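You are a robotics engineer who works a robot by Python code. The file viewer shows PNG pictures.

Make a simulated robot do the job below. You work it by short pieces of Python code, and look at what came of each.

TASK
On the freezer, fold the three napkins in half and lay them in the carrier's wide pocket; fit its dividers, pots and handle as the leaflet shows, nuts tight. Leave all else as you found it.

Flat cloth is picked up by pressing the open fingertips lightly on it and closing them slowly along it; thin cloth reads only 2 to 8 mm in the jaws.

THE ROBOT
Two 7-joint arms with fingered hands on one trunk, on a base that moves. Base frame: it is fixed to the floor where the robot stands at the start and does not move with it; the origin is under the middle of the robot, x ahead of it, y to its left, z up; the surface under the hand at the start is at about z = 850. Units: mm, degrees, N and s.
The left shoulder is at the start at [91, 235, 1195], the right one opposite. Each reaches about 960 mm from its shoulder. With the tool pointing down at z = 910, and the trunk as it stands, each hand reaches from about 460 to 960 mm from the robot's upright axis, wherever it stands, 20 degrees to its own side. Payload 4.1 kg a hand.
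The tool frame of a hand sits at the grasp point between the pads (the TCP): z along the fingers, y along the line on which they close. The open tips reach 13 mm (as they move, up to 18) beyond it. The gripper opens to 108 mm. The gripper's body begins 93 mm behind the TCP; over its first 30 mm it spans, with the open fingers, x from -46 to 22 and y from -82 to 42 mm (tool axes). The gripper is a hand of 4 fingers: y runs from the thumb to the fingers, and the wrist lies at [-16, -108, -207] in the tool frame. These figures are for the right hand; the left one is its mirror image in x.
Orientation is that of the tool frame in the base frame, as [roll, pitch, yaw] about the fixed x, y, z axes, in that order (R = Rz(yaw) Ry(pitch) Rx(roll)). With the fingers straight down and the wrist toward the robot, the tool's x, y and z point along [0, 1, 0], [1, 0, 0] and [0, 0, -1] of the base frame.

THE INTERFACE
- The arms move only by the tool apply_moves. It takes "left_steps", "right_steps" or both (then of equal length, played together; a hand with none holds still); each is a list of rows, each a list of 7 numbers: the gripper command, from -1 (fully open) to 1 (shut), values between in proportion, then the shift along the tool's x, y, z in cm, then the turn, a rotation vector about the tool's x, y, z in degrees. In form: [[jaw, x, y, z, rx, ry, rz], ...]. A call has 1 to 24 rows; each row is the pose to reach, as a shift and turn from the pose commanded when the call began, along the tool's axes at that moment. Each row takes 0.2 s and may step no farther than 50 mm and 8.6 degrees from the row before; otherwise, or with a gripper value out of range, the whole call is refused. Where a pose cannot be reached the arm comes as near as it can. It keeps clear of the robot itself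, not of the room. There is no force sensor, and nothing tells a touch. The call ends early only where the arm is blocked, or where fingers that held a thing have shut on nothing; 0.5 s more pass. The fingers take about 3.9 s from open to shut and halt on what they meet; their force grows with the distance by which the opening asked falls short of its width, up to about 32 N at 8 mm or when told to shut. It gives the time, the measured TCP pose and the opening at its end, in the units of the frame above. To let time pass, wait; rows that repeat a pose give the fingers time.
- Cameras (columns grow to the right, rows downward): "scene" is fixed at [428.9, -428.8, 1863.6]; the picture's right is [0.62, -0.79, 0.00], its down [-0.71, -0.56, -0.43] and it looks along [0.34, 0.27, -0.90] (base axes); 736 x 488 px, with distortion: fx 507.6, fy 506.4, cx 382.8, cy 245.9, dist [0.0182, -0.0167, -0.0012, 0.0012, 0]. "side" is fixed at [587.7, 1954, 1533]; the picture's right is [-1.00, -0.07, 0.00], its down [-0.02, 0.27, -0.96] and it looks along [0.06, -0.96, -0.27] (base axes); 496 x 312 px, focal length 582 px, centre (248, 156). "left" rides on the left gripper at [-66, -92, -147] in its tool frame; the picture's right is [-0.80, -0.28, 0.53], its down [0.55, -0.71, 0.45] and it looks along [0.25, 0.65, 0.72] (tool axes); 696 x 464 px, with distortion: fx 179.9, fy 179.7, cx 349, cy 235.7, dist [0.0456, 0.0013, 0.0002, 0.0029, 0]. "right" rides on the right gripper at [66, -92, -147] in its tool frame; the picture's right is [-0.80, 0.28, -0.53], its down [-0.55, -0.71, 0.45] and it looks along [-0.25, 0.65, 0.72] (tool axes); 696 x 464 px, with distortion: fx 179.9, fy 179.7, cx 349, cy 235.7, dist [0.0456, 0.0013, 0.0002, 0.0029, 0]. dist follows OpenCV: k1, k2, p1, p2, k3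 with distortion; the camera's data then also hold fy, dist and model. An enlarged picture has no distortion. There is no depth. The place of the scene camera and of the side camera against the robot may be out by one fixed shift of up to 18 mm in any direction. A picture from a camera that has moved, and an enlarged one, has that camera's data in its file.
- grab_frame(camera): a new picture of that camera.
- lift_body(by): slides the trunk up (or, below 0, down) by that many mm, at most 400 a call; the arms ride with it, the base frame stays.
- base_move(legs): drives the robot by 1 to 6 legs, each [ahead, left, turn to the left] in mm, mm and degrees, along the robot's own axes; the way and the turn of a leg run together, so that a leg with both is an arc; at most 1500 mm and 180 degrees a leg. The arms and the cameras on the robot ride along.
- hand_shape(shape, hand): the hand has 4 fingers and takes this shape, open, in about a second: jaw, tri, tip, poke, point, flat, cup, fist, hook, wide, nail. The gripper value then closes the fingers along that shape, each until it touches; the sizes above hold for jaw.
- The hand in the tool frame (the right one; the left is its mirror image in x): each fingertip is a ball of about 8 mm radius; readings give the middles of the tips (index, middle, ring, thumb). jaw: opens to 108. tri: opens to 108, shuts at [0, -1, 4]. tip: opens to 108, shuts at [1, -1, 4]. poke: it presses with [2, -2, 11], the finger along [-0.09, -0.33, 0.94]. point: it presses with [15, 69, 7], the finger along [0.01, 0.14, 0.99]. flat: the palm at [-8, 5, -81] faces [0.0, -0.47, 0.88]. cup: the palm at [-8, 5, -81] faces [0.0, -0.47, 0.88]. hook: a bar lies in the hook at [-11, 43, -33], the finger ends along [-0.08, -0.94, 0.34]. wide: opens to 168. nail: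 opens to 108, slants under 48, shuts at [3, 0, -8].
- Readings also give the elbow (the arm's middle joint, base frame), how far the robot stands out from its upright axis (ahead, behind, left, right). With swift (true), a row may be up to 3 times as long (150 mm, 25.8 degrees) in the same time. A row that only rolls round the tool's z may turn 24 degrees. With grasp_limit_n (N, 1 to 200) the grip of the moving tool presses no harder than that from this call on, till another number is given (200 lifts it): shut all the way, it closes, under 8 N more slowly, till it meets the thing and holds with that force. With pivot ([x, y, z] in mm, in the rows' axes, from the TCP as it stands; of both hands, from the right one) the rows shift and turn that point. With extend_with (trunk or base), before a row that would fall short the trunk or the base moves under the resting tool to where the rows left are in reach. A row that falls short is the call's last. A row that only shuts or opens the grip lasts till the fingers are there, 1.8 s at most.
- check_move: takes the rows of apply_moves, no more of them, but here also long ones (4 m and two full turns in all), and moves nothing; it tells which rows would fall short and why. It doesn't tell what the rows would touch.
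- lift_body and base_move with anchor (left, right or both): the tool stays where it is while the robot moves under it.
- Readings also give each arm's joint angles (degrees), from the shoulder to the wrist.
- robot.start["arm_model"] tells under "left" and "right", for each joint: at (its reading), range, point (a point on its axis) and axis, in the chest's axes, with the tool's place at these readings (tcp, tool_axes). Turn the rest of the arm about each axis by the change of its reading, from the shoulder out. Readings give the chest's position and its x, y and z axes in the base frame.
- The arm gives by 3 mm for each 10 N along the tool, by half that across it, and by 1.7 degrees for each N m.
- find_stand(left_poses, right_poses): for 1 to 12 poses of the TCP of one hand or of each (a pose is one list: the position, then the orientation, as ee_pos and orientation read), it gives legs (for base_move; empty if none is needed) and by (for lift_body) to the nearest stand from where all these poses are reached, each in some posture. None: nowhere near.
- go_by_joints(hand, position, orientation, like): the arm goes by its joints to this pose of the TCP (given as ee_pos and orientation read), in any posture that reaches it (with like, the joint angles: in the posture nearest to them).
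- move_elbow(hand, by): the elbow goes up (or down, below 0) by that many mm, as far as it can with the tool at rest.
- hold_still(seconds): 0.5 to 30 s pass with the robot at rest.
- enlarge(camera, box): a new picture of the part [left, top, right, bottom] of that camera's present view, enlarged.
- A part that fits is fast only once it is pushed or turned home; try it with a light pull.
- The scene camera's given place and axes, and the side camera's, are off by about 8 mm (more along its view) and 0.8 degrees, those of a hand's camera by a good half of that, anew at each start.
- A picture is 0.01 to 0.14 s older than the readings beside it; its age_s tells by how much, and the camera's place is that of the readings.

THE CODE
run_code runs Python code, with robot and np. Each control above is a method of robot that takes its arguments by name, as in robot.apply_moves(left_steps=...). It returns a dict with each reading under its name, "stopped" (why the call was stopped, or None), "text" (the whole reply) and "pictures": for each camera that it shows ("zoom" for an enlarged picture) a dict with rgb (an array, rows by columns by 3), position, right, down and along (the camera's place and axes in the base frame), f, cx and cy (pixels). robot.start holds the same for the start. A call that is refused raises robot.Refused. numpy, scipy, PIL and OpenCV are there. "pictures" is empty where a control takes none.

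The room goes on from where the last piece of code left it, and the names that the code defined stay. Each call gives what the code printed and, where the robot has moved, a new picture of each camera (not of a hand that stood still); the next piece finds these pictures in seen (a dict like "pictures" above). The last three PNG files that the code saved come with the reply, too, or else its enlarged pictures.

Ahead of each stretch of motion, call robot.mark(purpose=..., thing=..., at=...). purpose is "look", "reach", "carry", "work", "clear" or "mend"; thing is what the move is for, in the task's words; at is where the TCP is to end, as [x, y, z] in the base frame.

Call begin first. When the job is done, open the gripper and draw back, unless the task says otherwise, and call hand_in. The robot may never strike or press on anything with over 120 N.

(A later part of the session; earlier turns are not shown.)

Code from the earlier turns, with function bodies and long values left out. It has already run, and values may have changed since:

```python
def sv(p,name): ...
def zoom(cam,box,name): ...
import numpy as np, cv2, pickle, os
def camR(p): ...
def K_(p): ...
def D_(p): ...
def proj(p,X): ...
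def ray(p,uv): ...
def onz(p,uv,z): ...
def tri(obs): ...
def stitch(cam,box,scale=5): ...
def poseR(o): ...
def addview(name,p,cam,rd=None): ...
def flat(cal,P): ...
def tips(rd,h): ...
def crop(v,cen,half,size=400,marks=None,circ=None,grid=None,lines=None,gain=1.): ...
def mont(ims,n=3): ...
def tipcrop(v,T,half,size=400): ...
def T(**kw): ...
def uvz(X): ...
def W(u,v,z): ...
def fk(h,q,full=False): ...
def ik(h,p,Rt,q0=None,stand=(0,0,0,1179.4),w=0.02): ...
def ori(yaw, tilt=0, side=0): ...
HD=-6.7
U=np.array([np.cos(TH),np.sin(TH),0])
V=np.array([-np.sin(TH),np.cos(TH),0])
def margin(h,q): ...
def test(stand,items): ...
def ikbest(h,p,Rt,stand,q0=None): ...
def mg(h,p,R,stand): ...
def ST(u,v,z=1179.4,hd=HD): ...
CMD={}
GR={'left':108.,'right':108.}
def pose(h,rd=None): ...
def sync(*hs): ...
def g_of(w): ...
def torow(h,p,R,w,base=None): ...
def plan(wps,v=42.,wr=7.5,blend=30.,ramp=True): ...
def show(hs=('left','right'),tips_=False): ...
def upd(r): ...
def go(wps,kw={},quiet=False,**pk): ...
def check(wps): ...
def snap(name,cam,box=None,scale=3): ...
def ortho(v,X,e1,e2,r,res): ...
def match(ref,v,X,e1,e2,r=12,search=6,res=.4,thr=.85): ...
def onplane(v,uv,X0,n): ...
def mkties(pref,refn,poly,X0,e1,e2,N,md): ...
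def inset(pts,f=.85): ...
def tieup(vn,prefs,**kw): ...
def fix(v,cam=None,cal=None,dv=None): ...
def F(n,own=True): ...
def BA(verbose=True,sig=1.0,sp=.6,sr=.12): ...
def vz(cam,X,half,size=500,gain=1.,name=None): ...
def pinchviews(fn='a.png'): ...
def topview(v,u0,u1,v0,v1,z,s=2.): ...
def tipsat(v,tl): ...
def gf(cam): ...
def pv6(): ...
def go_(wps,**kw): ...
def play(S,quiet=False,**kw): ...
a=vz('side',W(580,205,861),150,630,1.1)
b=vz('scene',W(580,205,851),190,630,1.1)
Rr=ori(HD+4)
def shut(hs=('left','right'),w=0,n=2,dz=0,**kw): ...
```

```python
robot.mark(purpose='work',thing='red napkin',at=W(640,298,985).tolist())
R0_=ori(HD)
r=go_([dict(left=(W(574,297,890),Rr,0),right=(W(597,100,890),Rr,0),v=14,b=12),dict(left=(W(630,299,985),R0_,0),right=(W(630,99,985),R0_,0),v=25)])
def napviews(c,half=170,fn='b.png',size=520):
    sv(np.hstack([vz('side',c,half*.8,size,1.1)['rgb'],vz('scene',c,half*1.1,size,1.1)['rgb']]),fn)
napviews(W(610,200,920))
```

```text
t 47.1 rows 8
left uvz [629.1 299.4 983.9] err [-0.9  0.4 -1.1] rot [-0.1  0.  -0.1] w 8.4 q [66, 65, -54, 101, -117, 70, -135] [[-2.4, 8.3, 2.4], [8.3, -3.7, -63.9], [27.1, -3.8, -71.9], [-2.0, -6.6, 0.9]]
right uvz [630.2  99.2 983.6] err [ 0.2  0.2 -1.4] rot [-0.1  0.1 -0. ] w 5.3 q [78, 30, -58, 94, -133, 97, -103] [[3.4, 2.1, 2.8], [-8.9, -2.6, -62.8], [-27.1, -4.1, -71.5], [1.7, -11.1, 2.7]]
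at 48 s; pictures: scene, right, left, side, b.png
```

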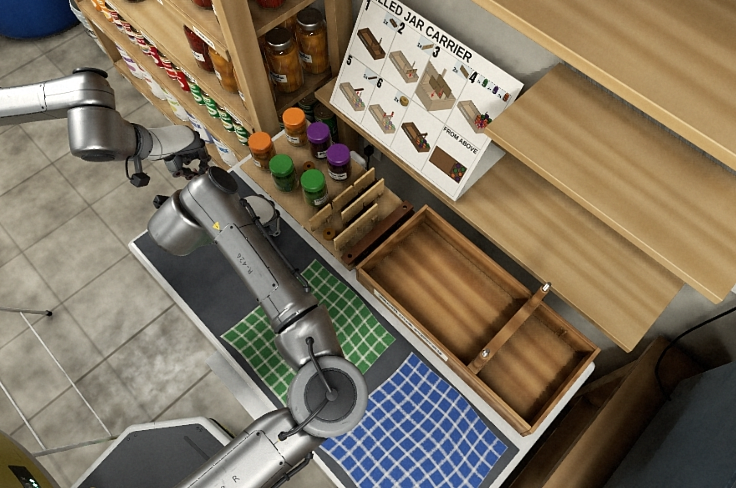

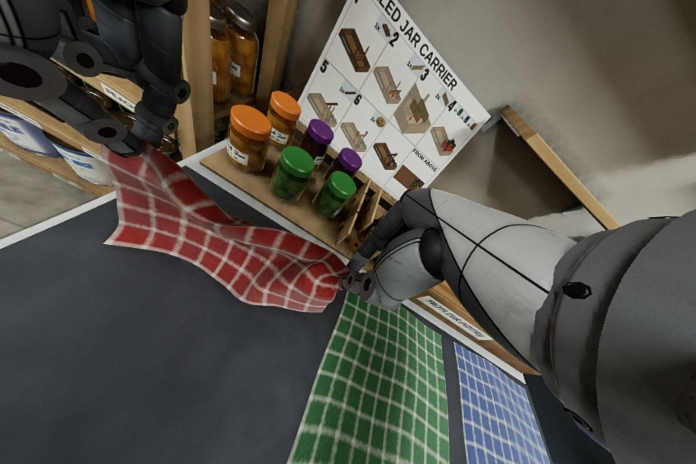

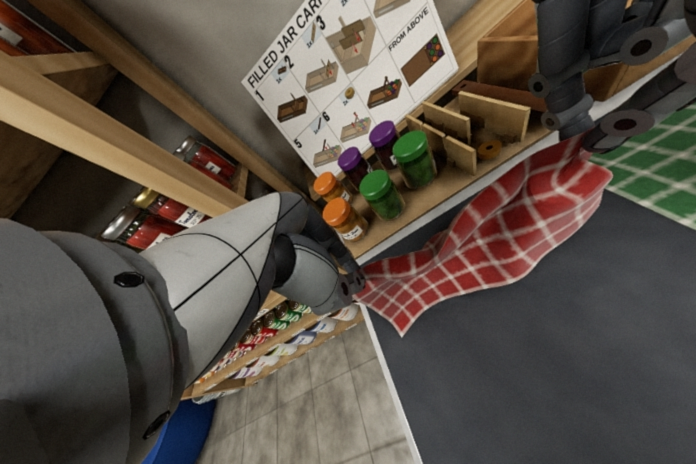

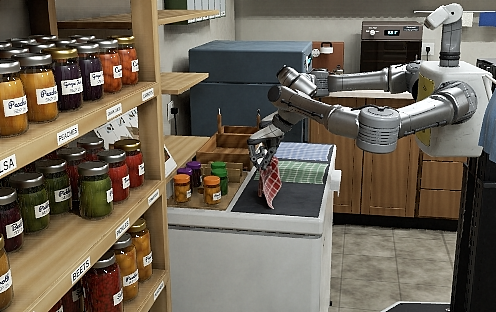

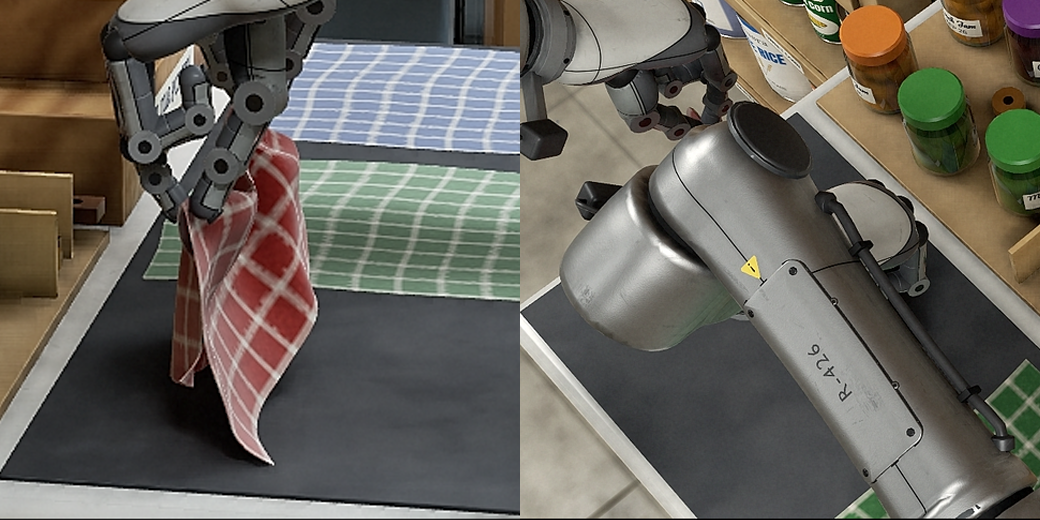

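```python
c=W(625,200,915)
a=vz('left',c,150,760,1.3,'ta'); b=vz('right',c,150,760,1.3,'tb'); d=vz('side',W(625,290,915),90,760,1.2,'tc')
sv(np.hstack([a['rgb'],b['rgb'],d['rgb']]),'a.png')
```

```text
at 48 s; pictures: none, as the robot has not moved
```

View /workdir/runs/start0/a.png

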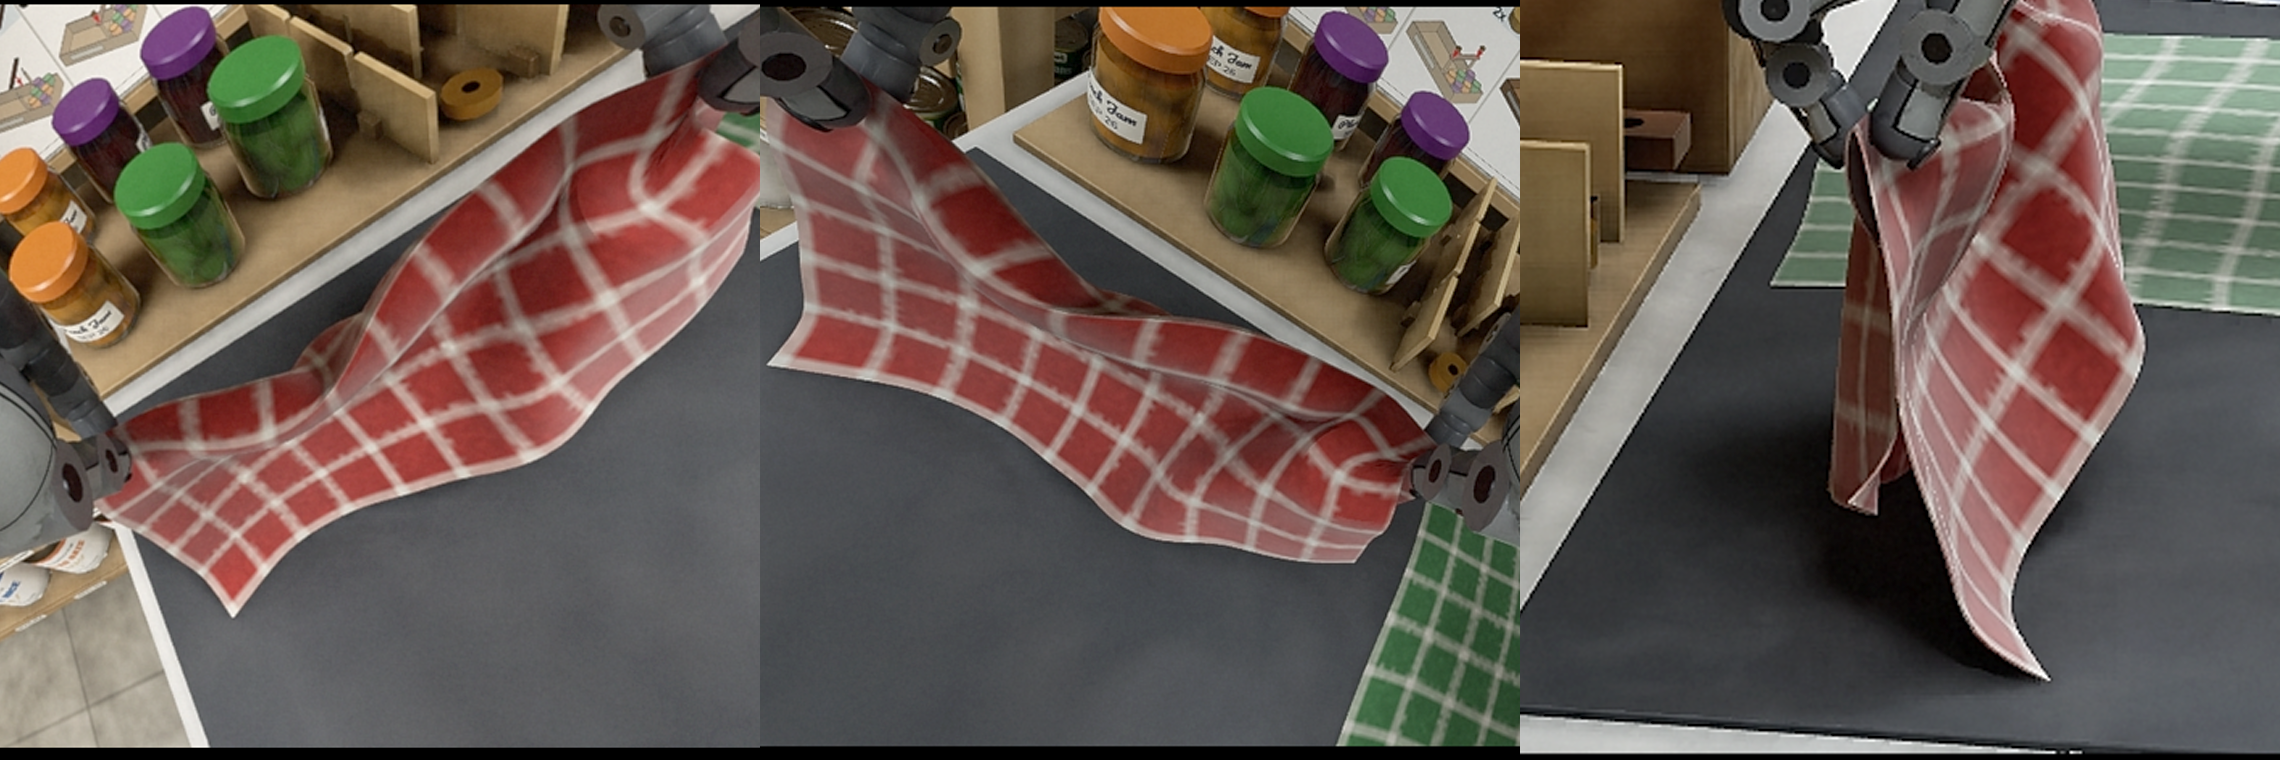

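```python
def TT(**kw):
    X,e=tri([(F(v),np.array(uv,float)) for v,uv in kw.items()]); return uvz(X),[float(a) for a in e]
print('NL',TT(ta=(233,615),tb=(10,365),tc=(530,680)))
def onv(vn,uv,v): return uvz(onplane(F(vn),uv,W(0,v,0),V)[0])
def onu(vn,uv,u): return uvz(onplane(F(vn),uv,W(u,0,0),U)[0])
def ONZ(vn,uv,z): return uvz(onz(F(vn),uv,z)[0])
print('FL',onv('tc',(357,513),300),onv('tc',(357,513),320))
print('NR',onu('tb',(595,562),615),onu('tb',(595,562),600))
print('mid edge',TT(ta=(520,460),tb=(372,530)),TT(ta=(462,476),tb=(330,490)))
print('crest',TT(ta=(265,385),tb=(270,245)),TT(ta=(490,185),tb=(480,335)))
```

```text
NL (array([585.7, 313.6, 850.8]), [0.5, 0.3, 0.5])
FL [628.9 300.  884.8] [625.5 320.  892.3]
NR [615.   73.2 874.7] [600.   90.8 922.6]
mid edge (array([589. , 170.3, 855.3]), [0.6, 0.6]) (array([592. , 193.6, 868.1]), [0.5, 0.5])
crest (array([617.2, 236.1, 977.5]), [0.1, 0.1]) (array([ 604.7,  173.9, 1021.3]), [2.6, 2.6])
at 48 s; pictures: none, as the robot has not moved
```

```python
def both(u,vc,z,half,tilt=0,w=None,hd=None,du=0,yaw=0,**kw):
    hd=HD if hd is None else hd
    return dict(left=(W(u+du,vc+half,z),ori(hd-yaw,tilt),w),right=(W(u-du,vc-half,z),ori(hd+yaw,tilt),w),**kw)
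wp=[both(560,199,1008,103,-4),both(495,199,1003,104,-10,b=25),both(630,199,880,104,-30,v=22)]
check([{h:(w[h][0],w[h][1],0) for h in('left','right')} for w in wp+[both(660,199,900,104,-30)]])
```

```text
every row is in reach
left fingertips at the last pose, as now bent (base frame): [[696.0, 222.0, 891.0], [721.0, 230.0, 955.0], [725.0, 247.0, 962.0], [685.0, 223.0, 900.0]]
right fingertips at the last pose, as now bent (base frame): [[668.0, 19.0, 894.0], [694.0, 4.0, 955.0], [695.0, -13.0, 962.0], [657.0, 19.0, 902.0]]
at 48 s; pictures: scene, side
```

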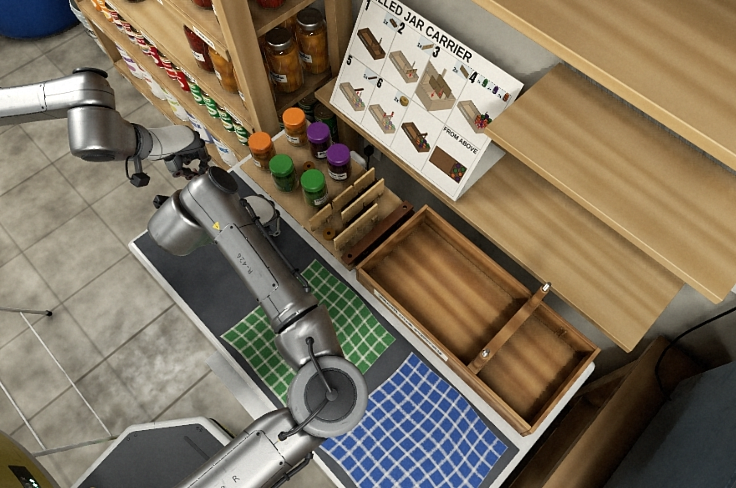

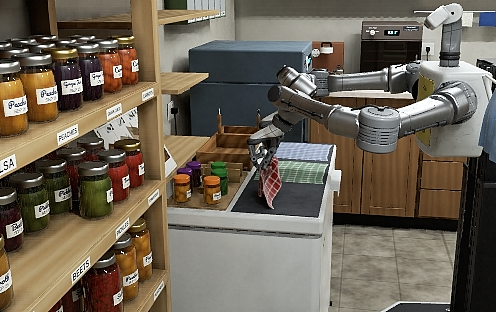

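```python
robot.mark(purpose='work',thing='red napkin',at=W(630,303,880).tolist())
r=go_(wp,v=30)
napviews(W(570,200,870),150)
```

```text
t 51.3 rows 14
left uvz [629.  303.2 878.1] err [-1.   0.2 -1.9] rot [ 0.  -0.2  0.1] w 8.4 q [67, 50, -62, 71, -102, 81, -154] [[-2.4, 8.3, 2.4], [8.3, -3.7, -63.9], [27.1, -3.8, -71.9], [-2.0, -6.6, 0.9]]
right uvz [630.   94.8 879.5] err [ 0.  -0.2 -0.5] rot [-0.1 -0.1  0.2] w 2.3 q [78, 26, -69, 65, -105, 84, -120] [[2.3, 4.5, 3.4], [-8.9, -2.6, -62.8], [-27.1, -4.1, -71.5], [1.2, -9.6, 1.9]]
at 52 s; pictures: scene, right, left, side, b.png
```

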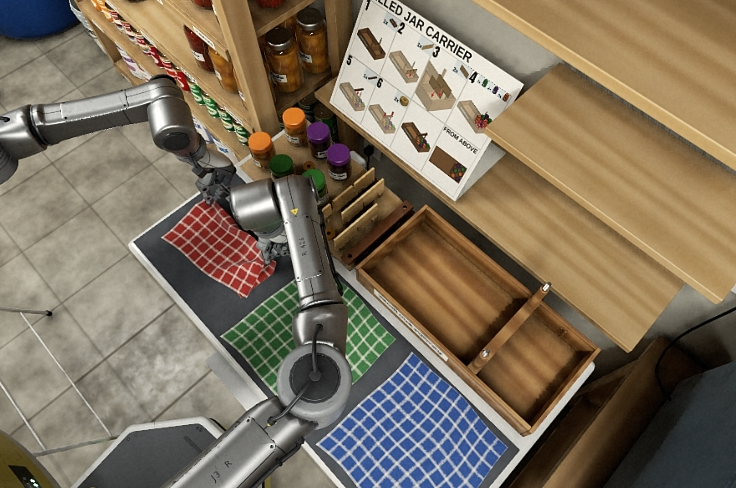

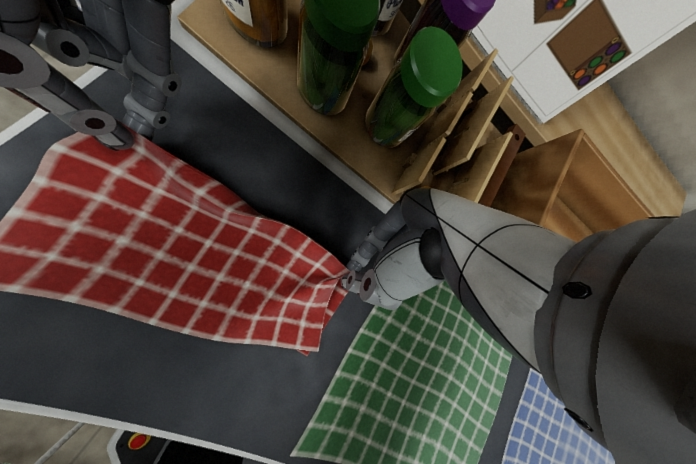

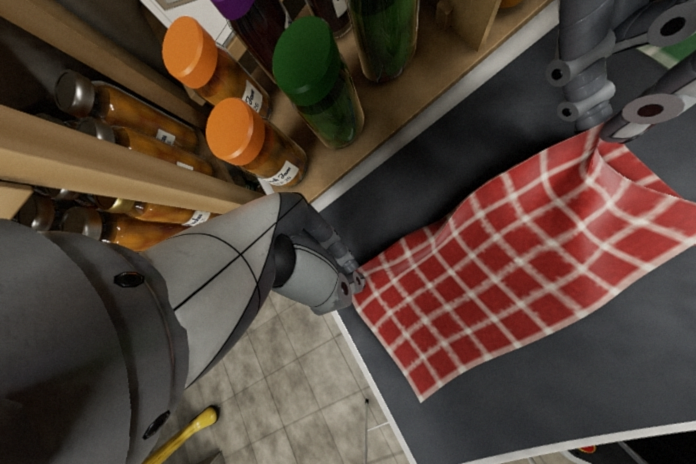

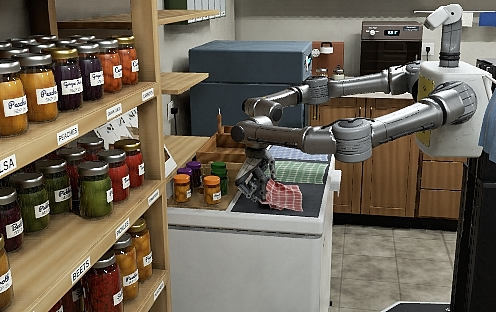

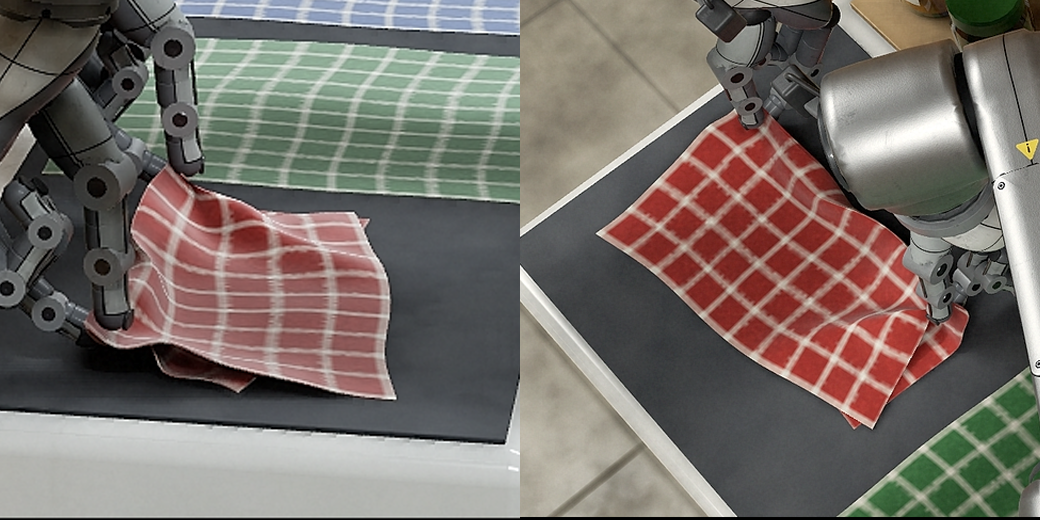

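```python
robot.mark(purpose='clear',thing='red napkin',at=W(620,299,915).tolist())
shut(w=24,n=1)
r=go_([both(650,199,893,104,-25,34,v=14,b=10),both(640,199,920,102,-10,50,v=16),both(615,199,915,100,0,64,v=16)])
sv(np.hstack([topview(gf('left'),450,700,50,360,855,2.4),topview(gf('right'),450,700,50,360,855,2.4)]),'a.png')
napviews(W(570,200,870),150)
```

```text
t 52.8 rows 1
left uvz [629.9 303.4 878.1] err [-0.1  0.4 -1.9] rot [ 0.  -0.3  0.1] w 22.0 q [67, 50, -62, 71, -102, 81, -154] [[-0.3, 19.1, 4.8], [8.2, -3.5, -52.3], [26.5, -7.4, -60.2], [1.0, -20.2, 3.8]]
right uvz [630.   94.6 878.7] err [-0.  -0.4 -1.3] rot [-0.2 -0.1  0.2] w 27.7 q [78, 26, -69, 65, -105, 84, -120] [[-1.2, 19.5, 3.9], [-9.4, -3.7, -51.1], [-27.4, -6.1, -60.1], [-0.2, -21.4, 2.7]]
t 54.8 rows 8
left uvz [614.9 298.5 913.2] err [-0.1 -0.5 -1.8] rot [-0.2 -0.   0. ] w 59.7 q [60, 64, -57, 103, -123, 65, -131] [[-1.0, 38.6, 4.7], [8.5, -4.1, -51.1], [26.5, -7.4, -60.2], [4.0, -38.2, 2.6]]
right uvz [615.7  99.  914. ] err [ 0.7  0.  -1. ] rot [0.1 0.1 0.2] w 64.2 q [83, 31, -75, 95, -130, 85, -91] [[0.2, 39.1, 3.9], [-9.4, -3.7, -51.1], [-27.4, -6.1, -60.1], [-3.8, -40.3, 3.6]]
at 55 s; pictures: scene, right, left, side, a.png, b.png
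```

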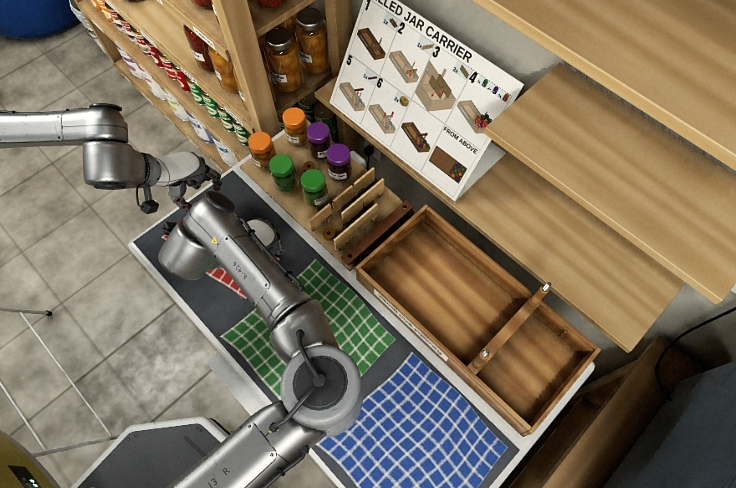

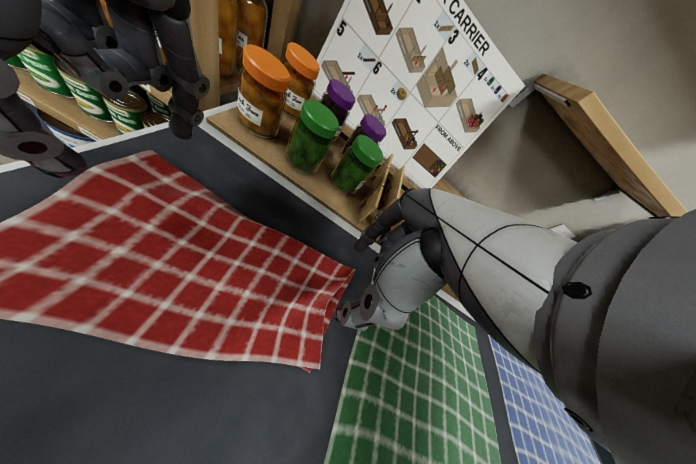

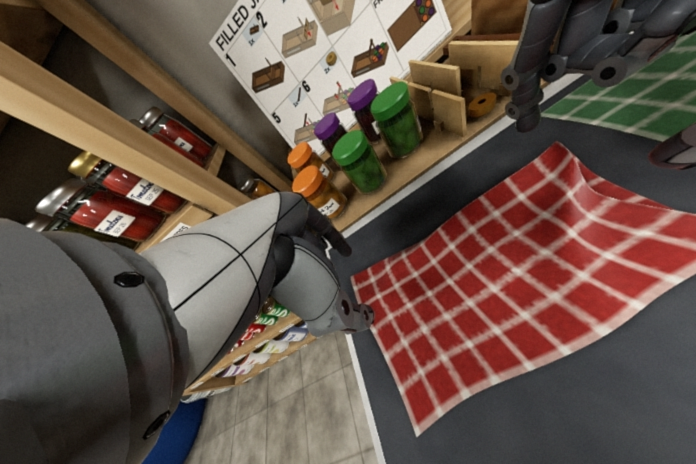

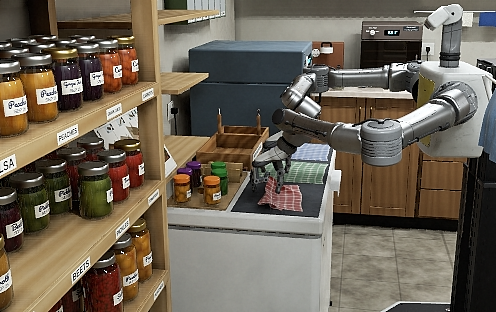

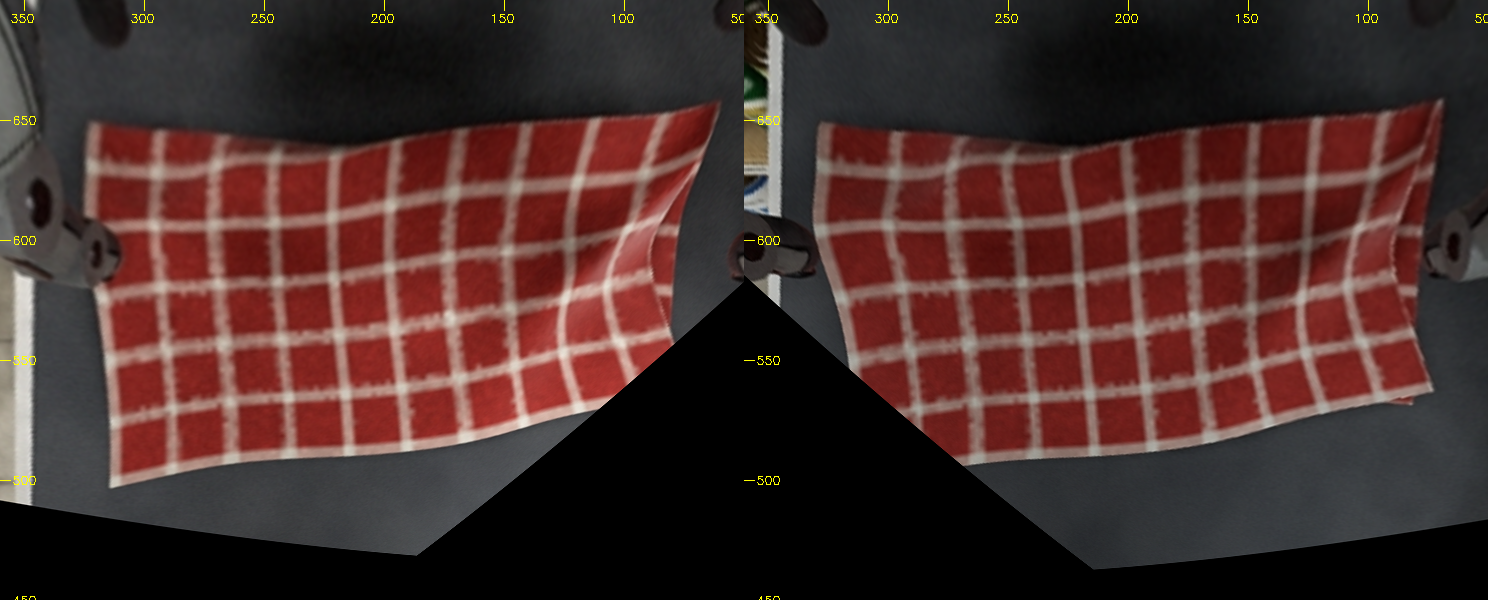

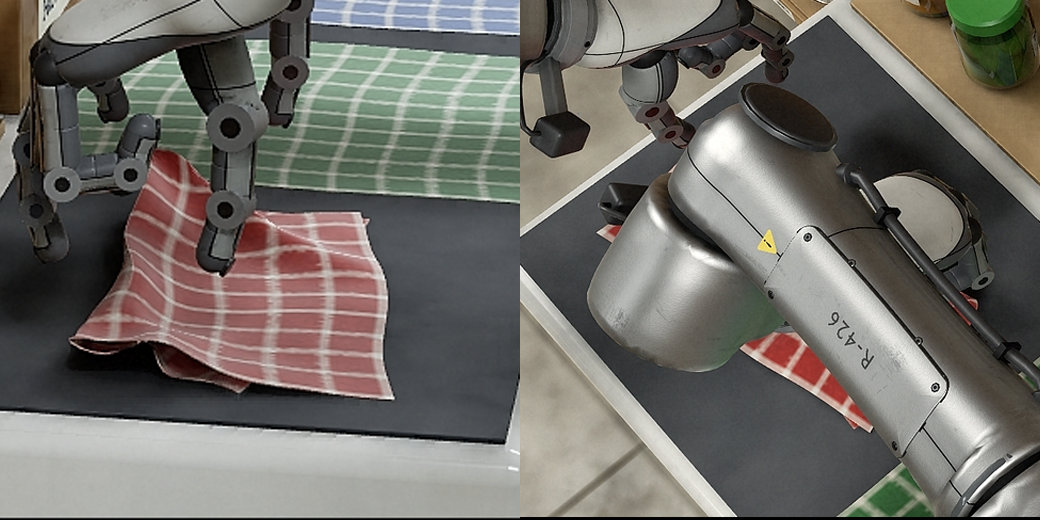

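```python
robot.mark(purpose='work',thing='red napkin',at=W(660,300,873).tolist())
Rt=ori(HD,12); th=np.array([-5,-25,8.]); off=Rt@th; print(uvz(off))
def thumbat(u,v,zs): return W(u,v,zs+7.5)-off
r=go_([dict(left=(thumbat(597,297,872),Rt,40),v=12,b=4),dict(left=(thumbat(597,297,853),Rt,40),v=7)])
r=go_([dict(left=(thumbat(622,297,853),Rt,40),v=7)])
napviews(W(590,260,870),110)
```

```text
[-22.8  -5.  -13. ]
t 56.8 rows 8
left uvz [619.3 302.  872.3] err [-0.5  0.  -1.2] rot [-0.1 -0.2  0.1] w 39.1 q [52, 64, -56, 110, -143, 57, -120] [[0.1, 28.3, 3.8], [8.5, -4.1, -51.1], [26.5, -7.4, -60.2], [2.1, -26.5, 2.8]]
t 58.3 rows 5
left uvz [644.1 301.8 872.6] err [-0.7 -0.2 -0.9] rot [-0.   0.1  0. ] w 39.1 q [54, 62, -57, 104, -141, 56, -123] [[-0.5, 27.2, 4.0], [8.5, -4.1, -51.1], [26.5, -7.4, -60.2], [2.0, -27.3, 3.3]]
at 58 s; pictures: scene, left, side, b.png
```

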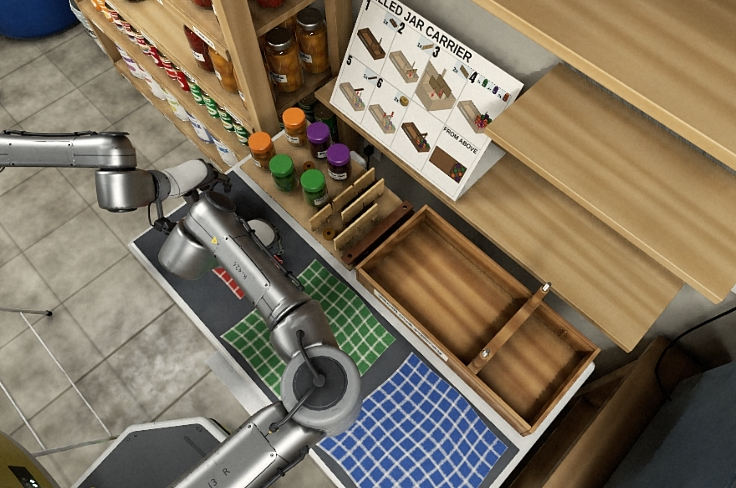

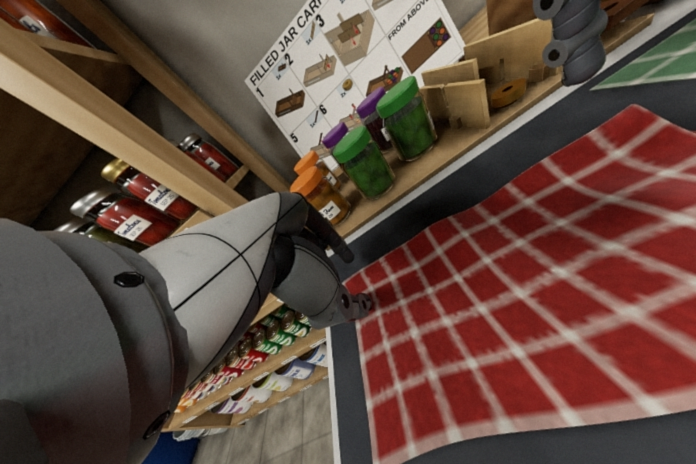

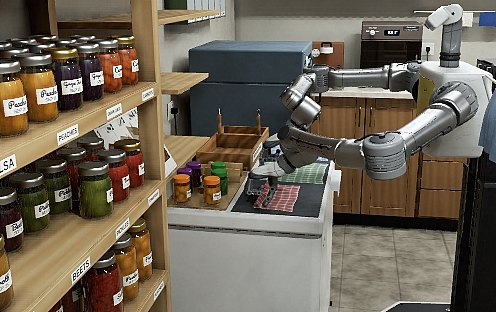

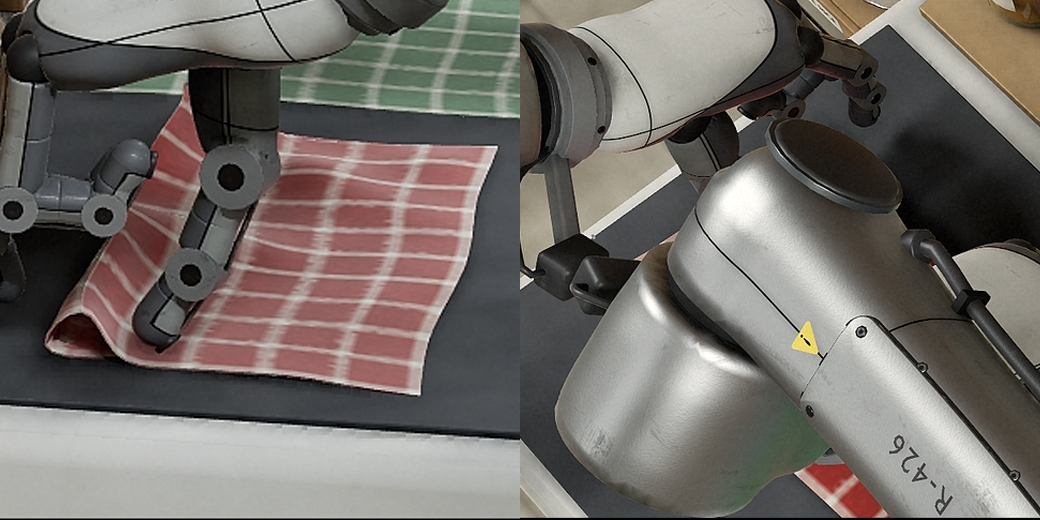

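```python
r=go_([dict(left=(thumbat(644,297,853),Rt,40),v=7)])
a=vz('side',W(610,280,870),90,600,1.2,'tc'); b=topview(gf('right'),500,700,50,360,862,3)
sv(np.hstack([a['rgb'],b]),'b.png')
```

```text
t 60.0 rows 5
left uvz [666.1 302.4 873.1] err [-0.7  0.4 -0.4] rot [-0.1  0.1  0.1] w 39.9 q [56, 60, -57, 100, -140, 54, -125] [[-0.5, 27.2, 4.0], [8.5, -4.1, -51.1], [26.5, -7.4, -60.2], [2.7, -29.0, 3.0]]
at 60 s; pictures: scene, left, side, b.png
```

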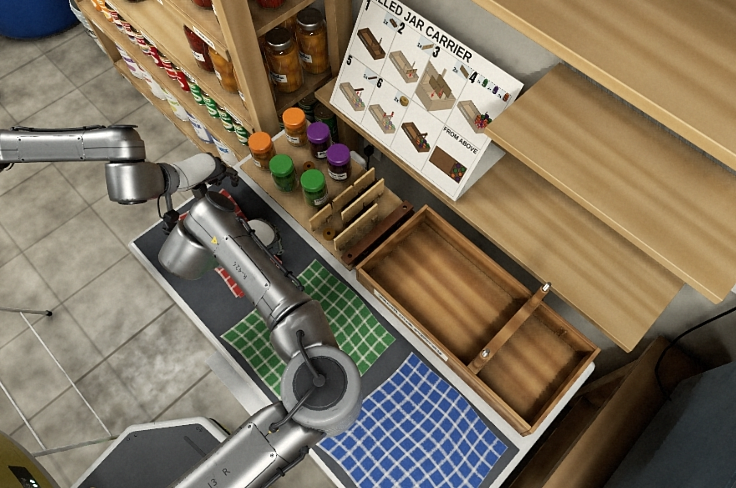

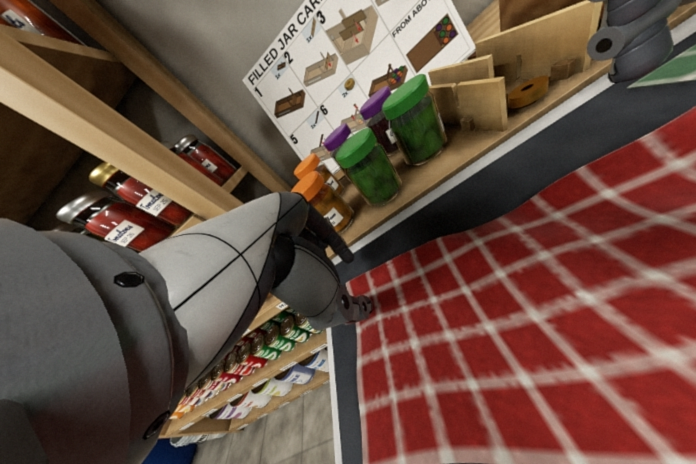

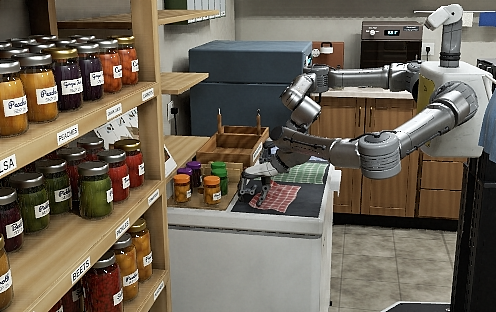

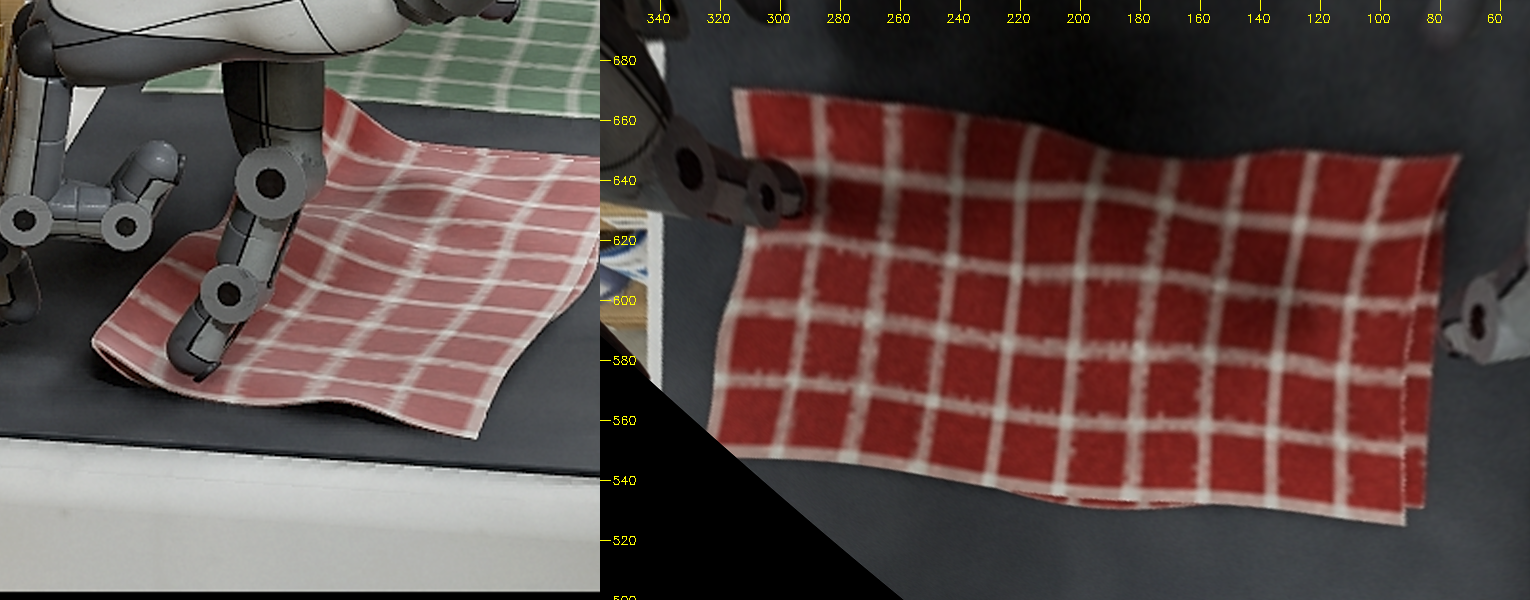

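```python
robot.mark(purpose='reach',thing='red napkin',at=W(645,283,868).tolist())
def tat(h,u,v,zs,R): return W(u,v,zs+7.5)-R@np.array([-5 if h=='left' else 5,-25,8.])
RL=ori(HD-6.5-12,-3); RR=ori(HD-6.5+3,-3)
pL=tat('left',640,281,853,RL); pR=tat('right',616,111,853,RR); print(uvz(pL),uvz(pR))
r=go_([dict(left=(CMD['left'][0]+[0,0,12],ori(HD-3,9),40),right=(pR+[-6,0,38],RR,54),v=12,b=5),dict(left=(pL+[0,0,16],RL,40),right=(pR+[0,0,22],RR,40),v=12,b=5),dict(left=(pL,RL,40),right=(pR,RR,40),v=7)])
pv6()
```

```text
[665.7 277.7 867.2] [641.  104.5 867.2]
t 62.7 rows 9
left uvz [665.5 277.4 867.3] err [-0.2 -0.3  0.1] rot [-0.2 -0.3  0. ] w 42.2 q [62, 56, -64, 85, -109, 51, -162] [[-0.5, 27.2, 4.0], [8.5, -4.1, -51.1], [26.5, -7.4, -60.2], [1.7, -28.1, 3.0]]
right uvz [640.8 104.6 867.2] err [-0.3  0.1  0. ] rot [ 0.1 -0.1 -0. ] w 37.6 q [80, 28, -76, 85, -130, 81, -93] [[1.0, 27.0, 4.1], [-9.4, -3.7, -51.1], [-26.2, -8.2, -58.3], [-1.4, -27.5, 2.6]]
at 63 s; pictures: scene, right, left, side, a.png
```

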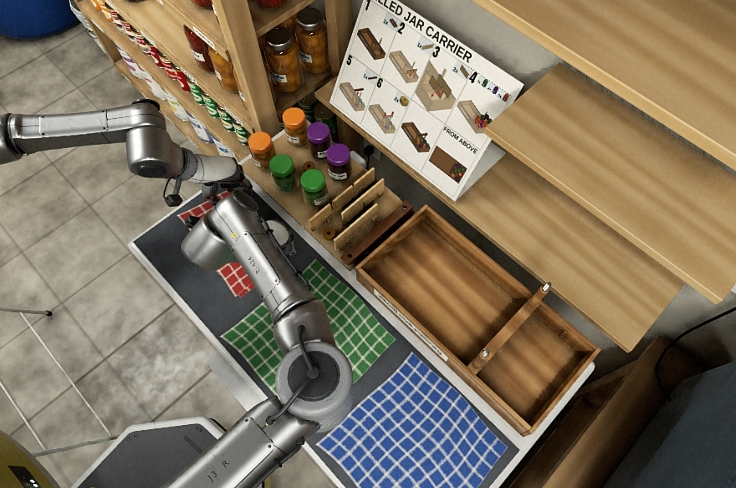

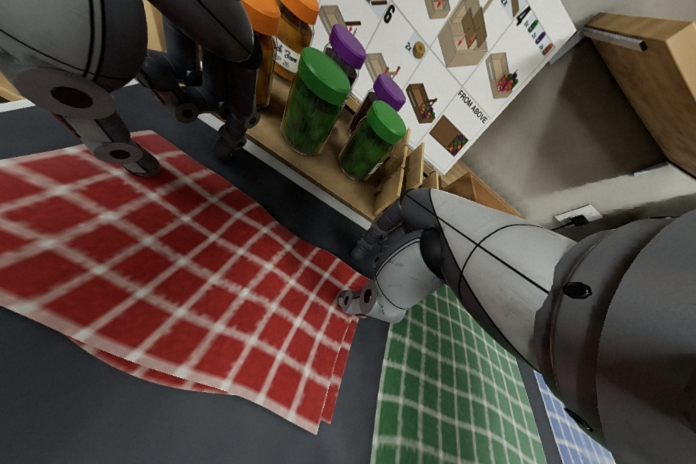

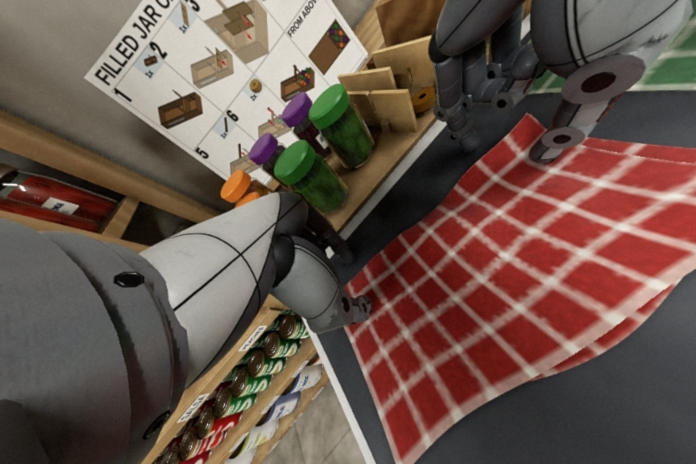

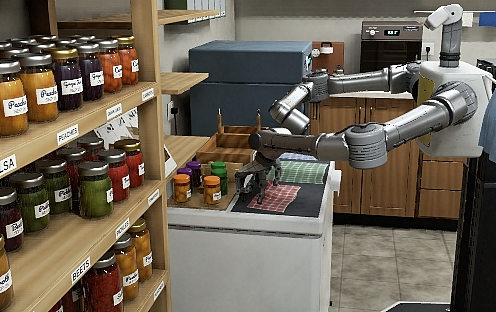

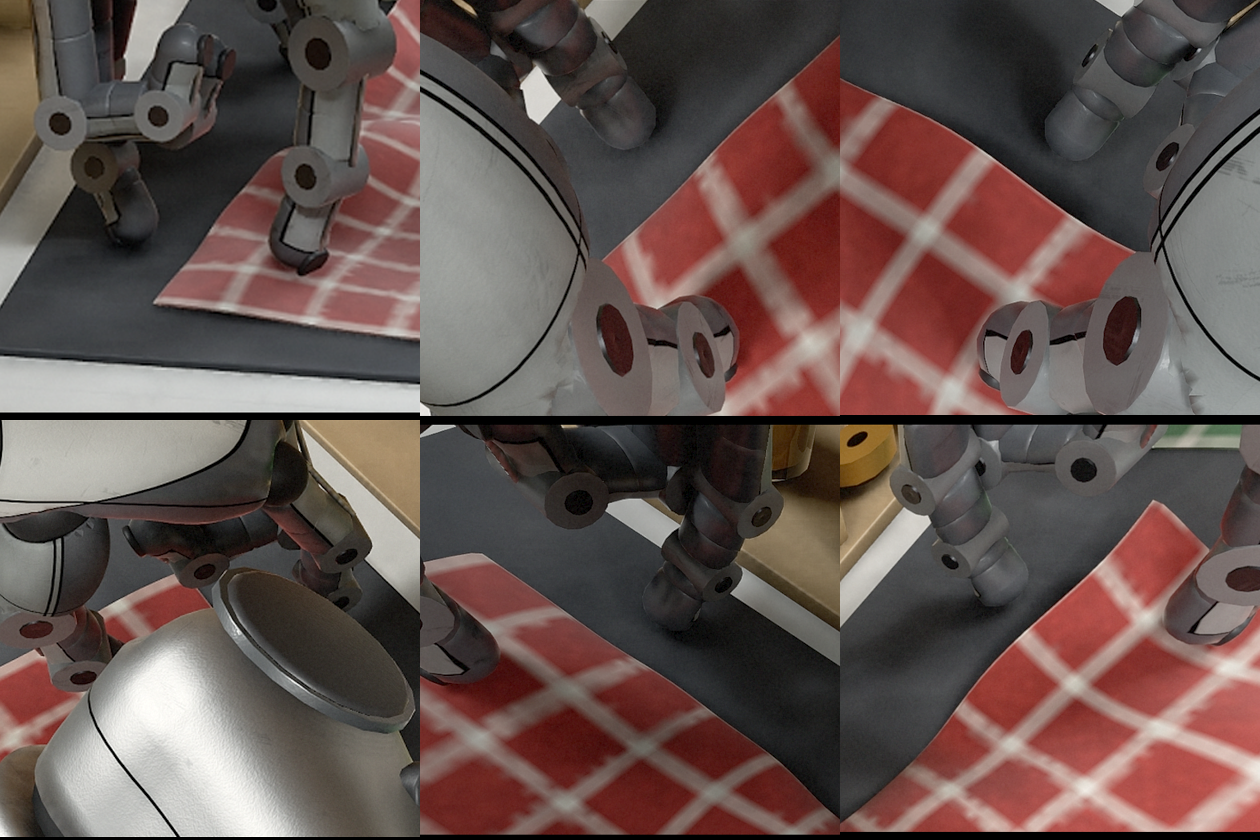

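```python
def scoop(hs,back=20,n=8,dz=-1.0,lift=0):
    S={}
    for h in hs:
        p,R=CMD[h]; y=R[:,1].copy(); y[2]=0; y/=np.linalg.norm(y)
        S[h]=[(p-y*back*min(1,(i+1)/(n-1))+[0,0,dz+lift*max(0,(i+1)/n-.5)*2],R,0) for i in range(n)]
    try: return play(S)
    except RuntimeError: pass
scoop(['right'],dz=-1.5)
pv6()
```

```text
t 64.8 rows 8
right uvz [622.3 105.4 867.2] err [ 1.3 -0.3  1.5] rot [ 0.1 -0.4 -0.1] w 9.5 q [80, 28, -77, 88, -131, 83, -90] [[0.5, 17.8, 4.9], [-9.4, -3.7, -51.1], [-26.2, -8.2, -58.3], [1.0, -8.3, 2.9]]
at 65 s; pictures: scene, right, side, a.png
```

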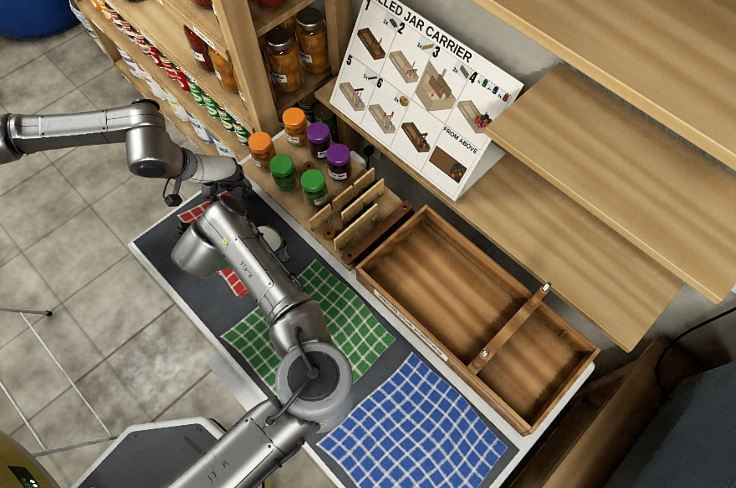

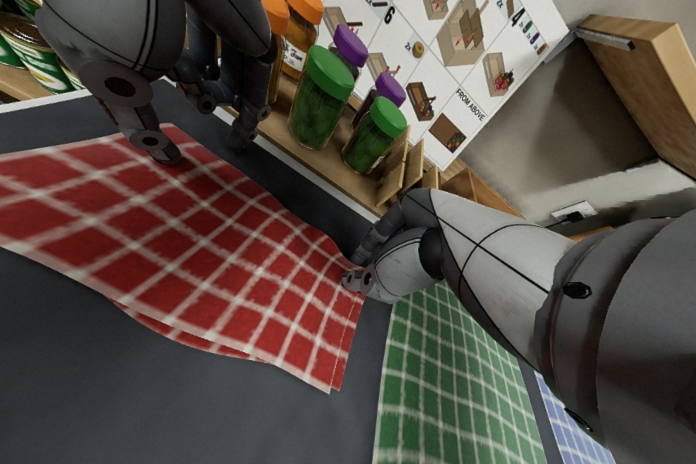

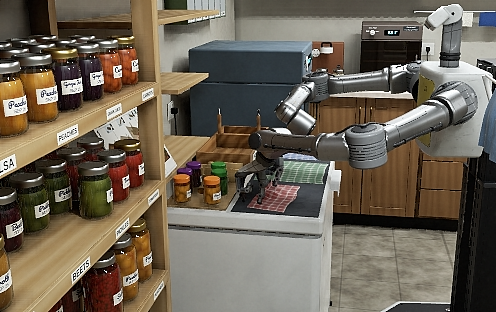

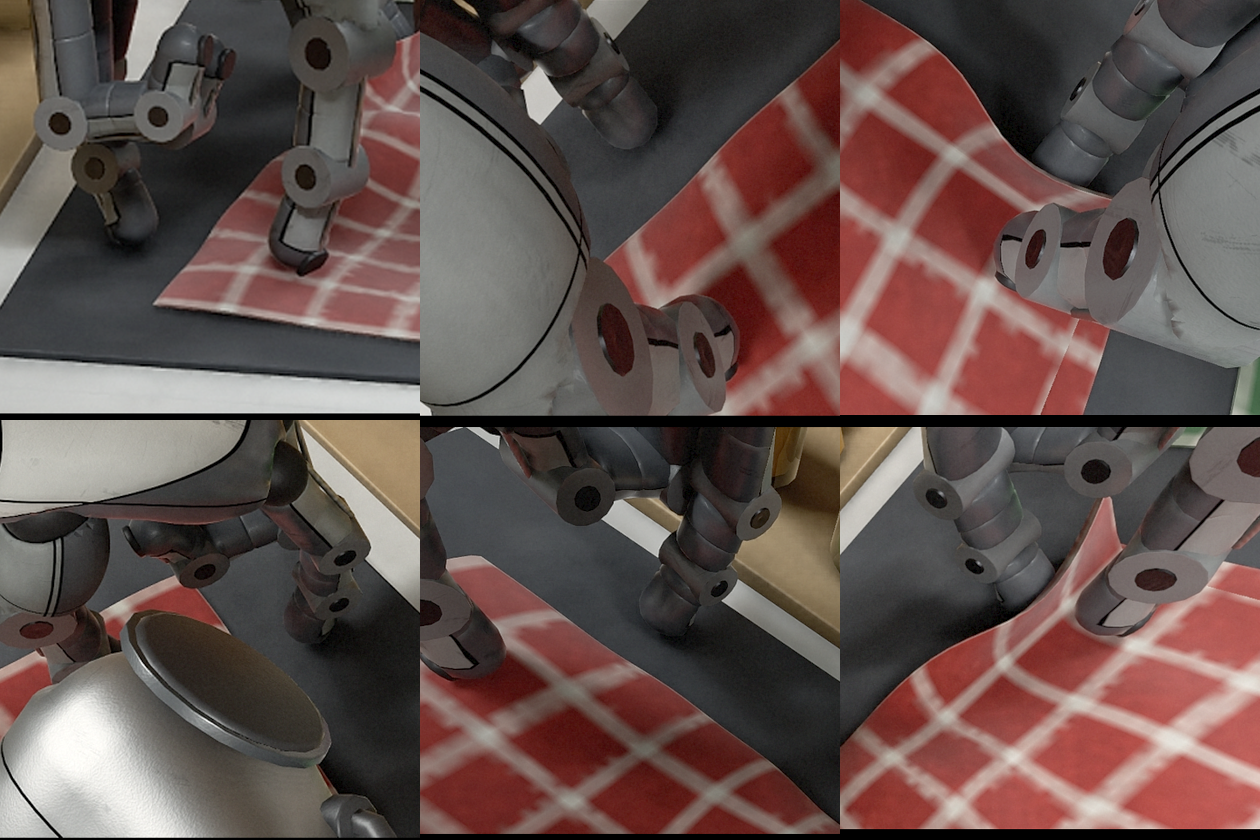

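```python
shut(['right'],dz=2.5,n=2)
p,R=CMD['right']
r=go_([dict(right=(p+W(8,5,38),R,0),v=12)])
pv6()
```

```text
t 65.9 rows 2
right uvz [621.5 105.4 868.1] err [ 0.5 -0.2 -0.1] rot [-0.  -0.1 -0.1] w 0.0 q [80, 28, -77, 88, -130, 83, -90] [[2.3, 8.4, 6.2], [-8.4, -4.2, -53.9], [-27.0, -7.0, -61.5], [0.8, -6.3, 5.3]]
t 67.6 rows 5
right uvz [629.2 110.8 905. ] err [ 0.1  0.1 -1.2] rot [ 0.   0.1 -0.1] w 0.0 q [83, 28, -75, 87, -127, 84, -92] [[2.1, 9.0, 6.4], [-8.7, -3.0, -63.4], [-27.4, -3.1, -71.3], [1.6, -3.8, 4.2]]
at 68 s; pictures: scene, right, side, a.png
```

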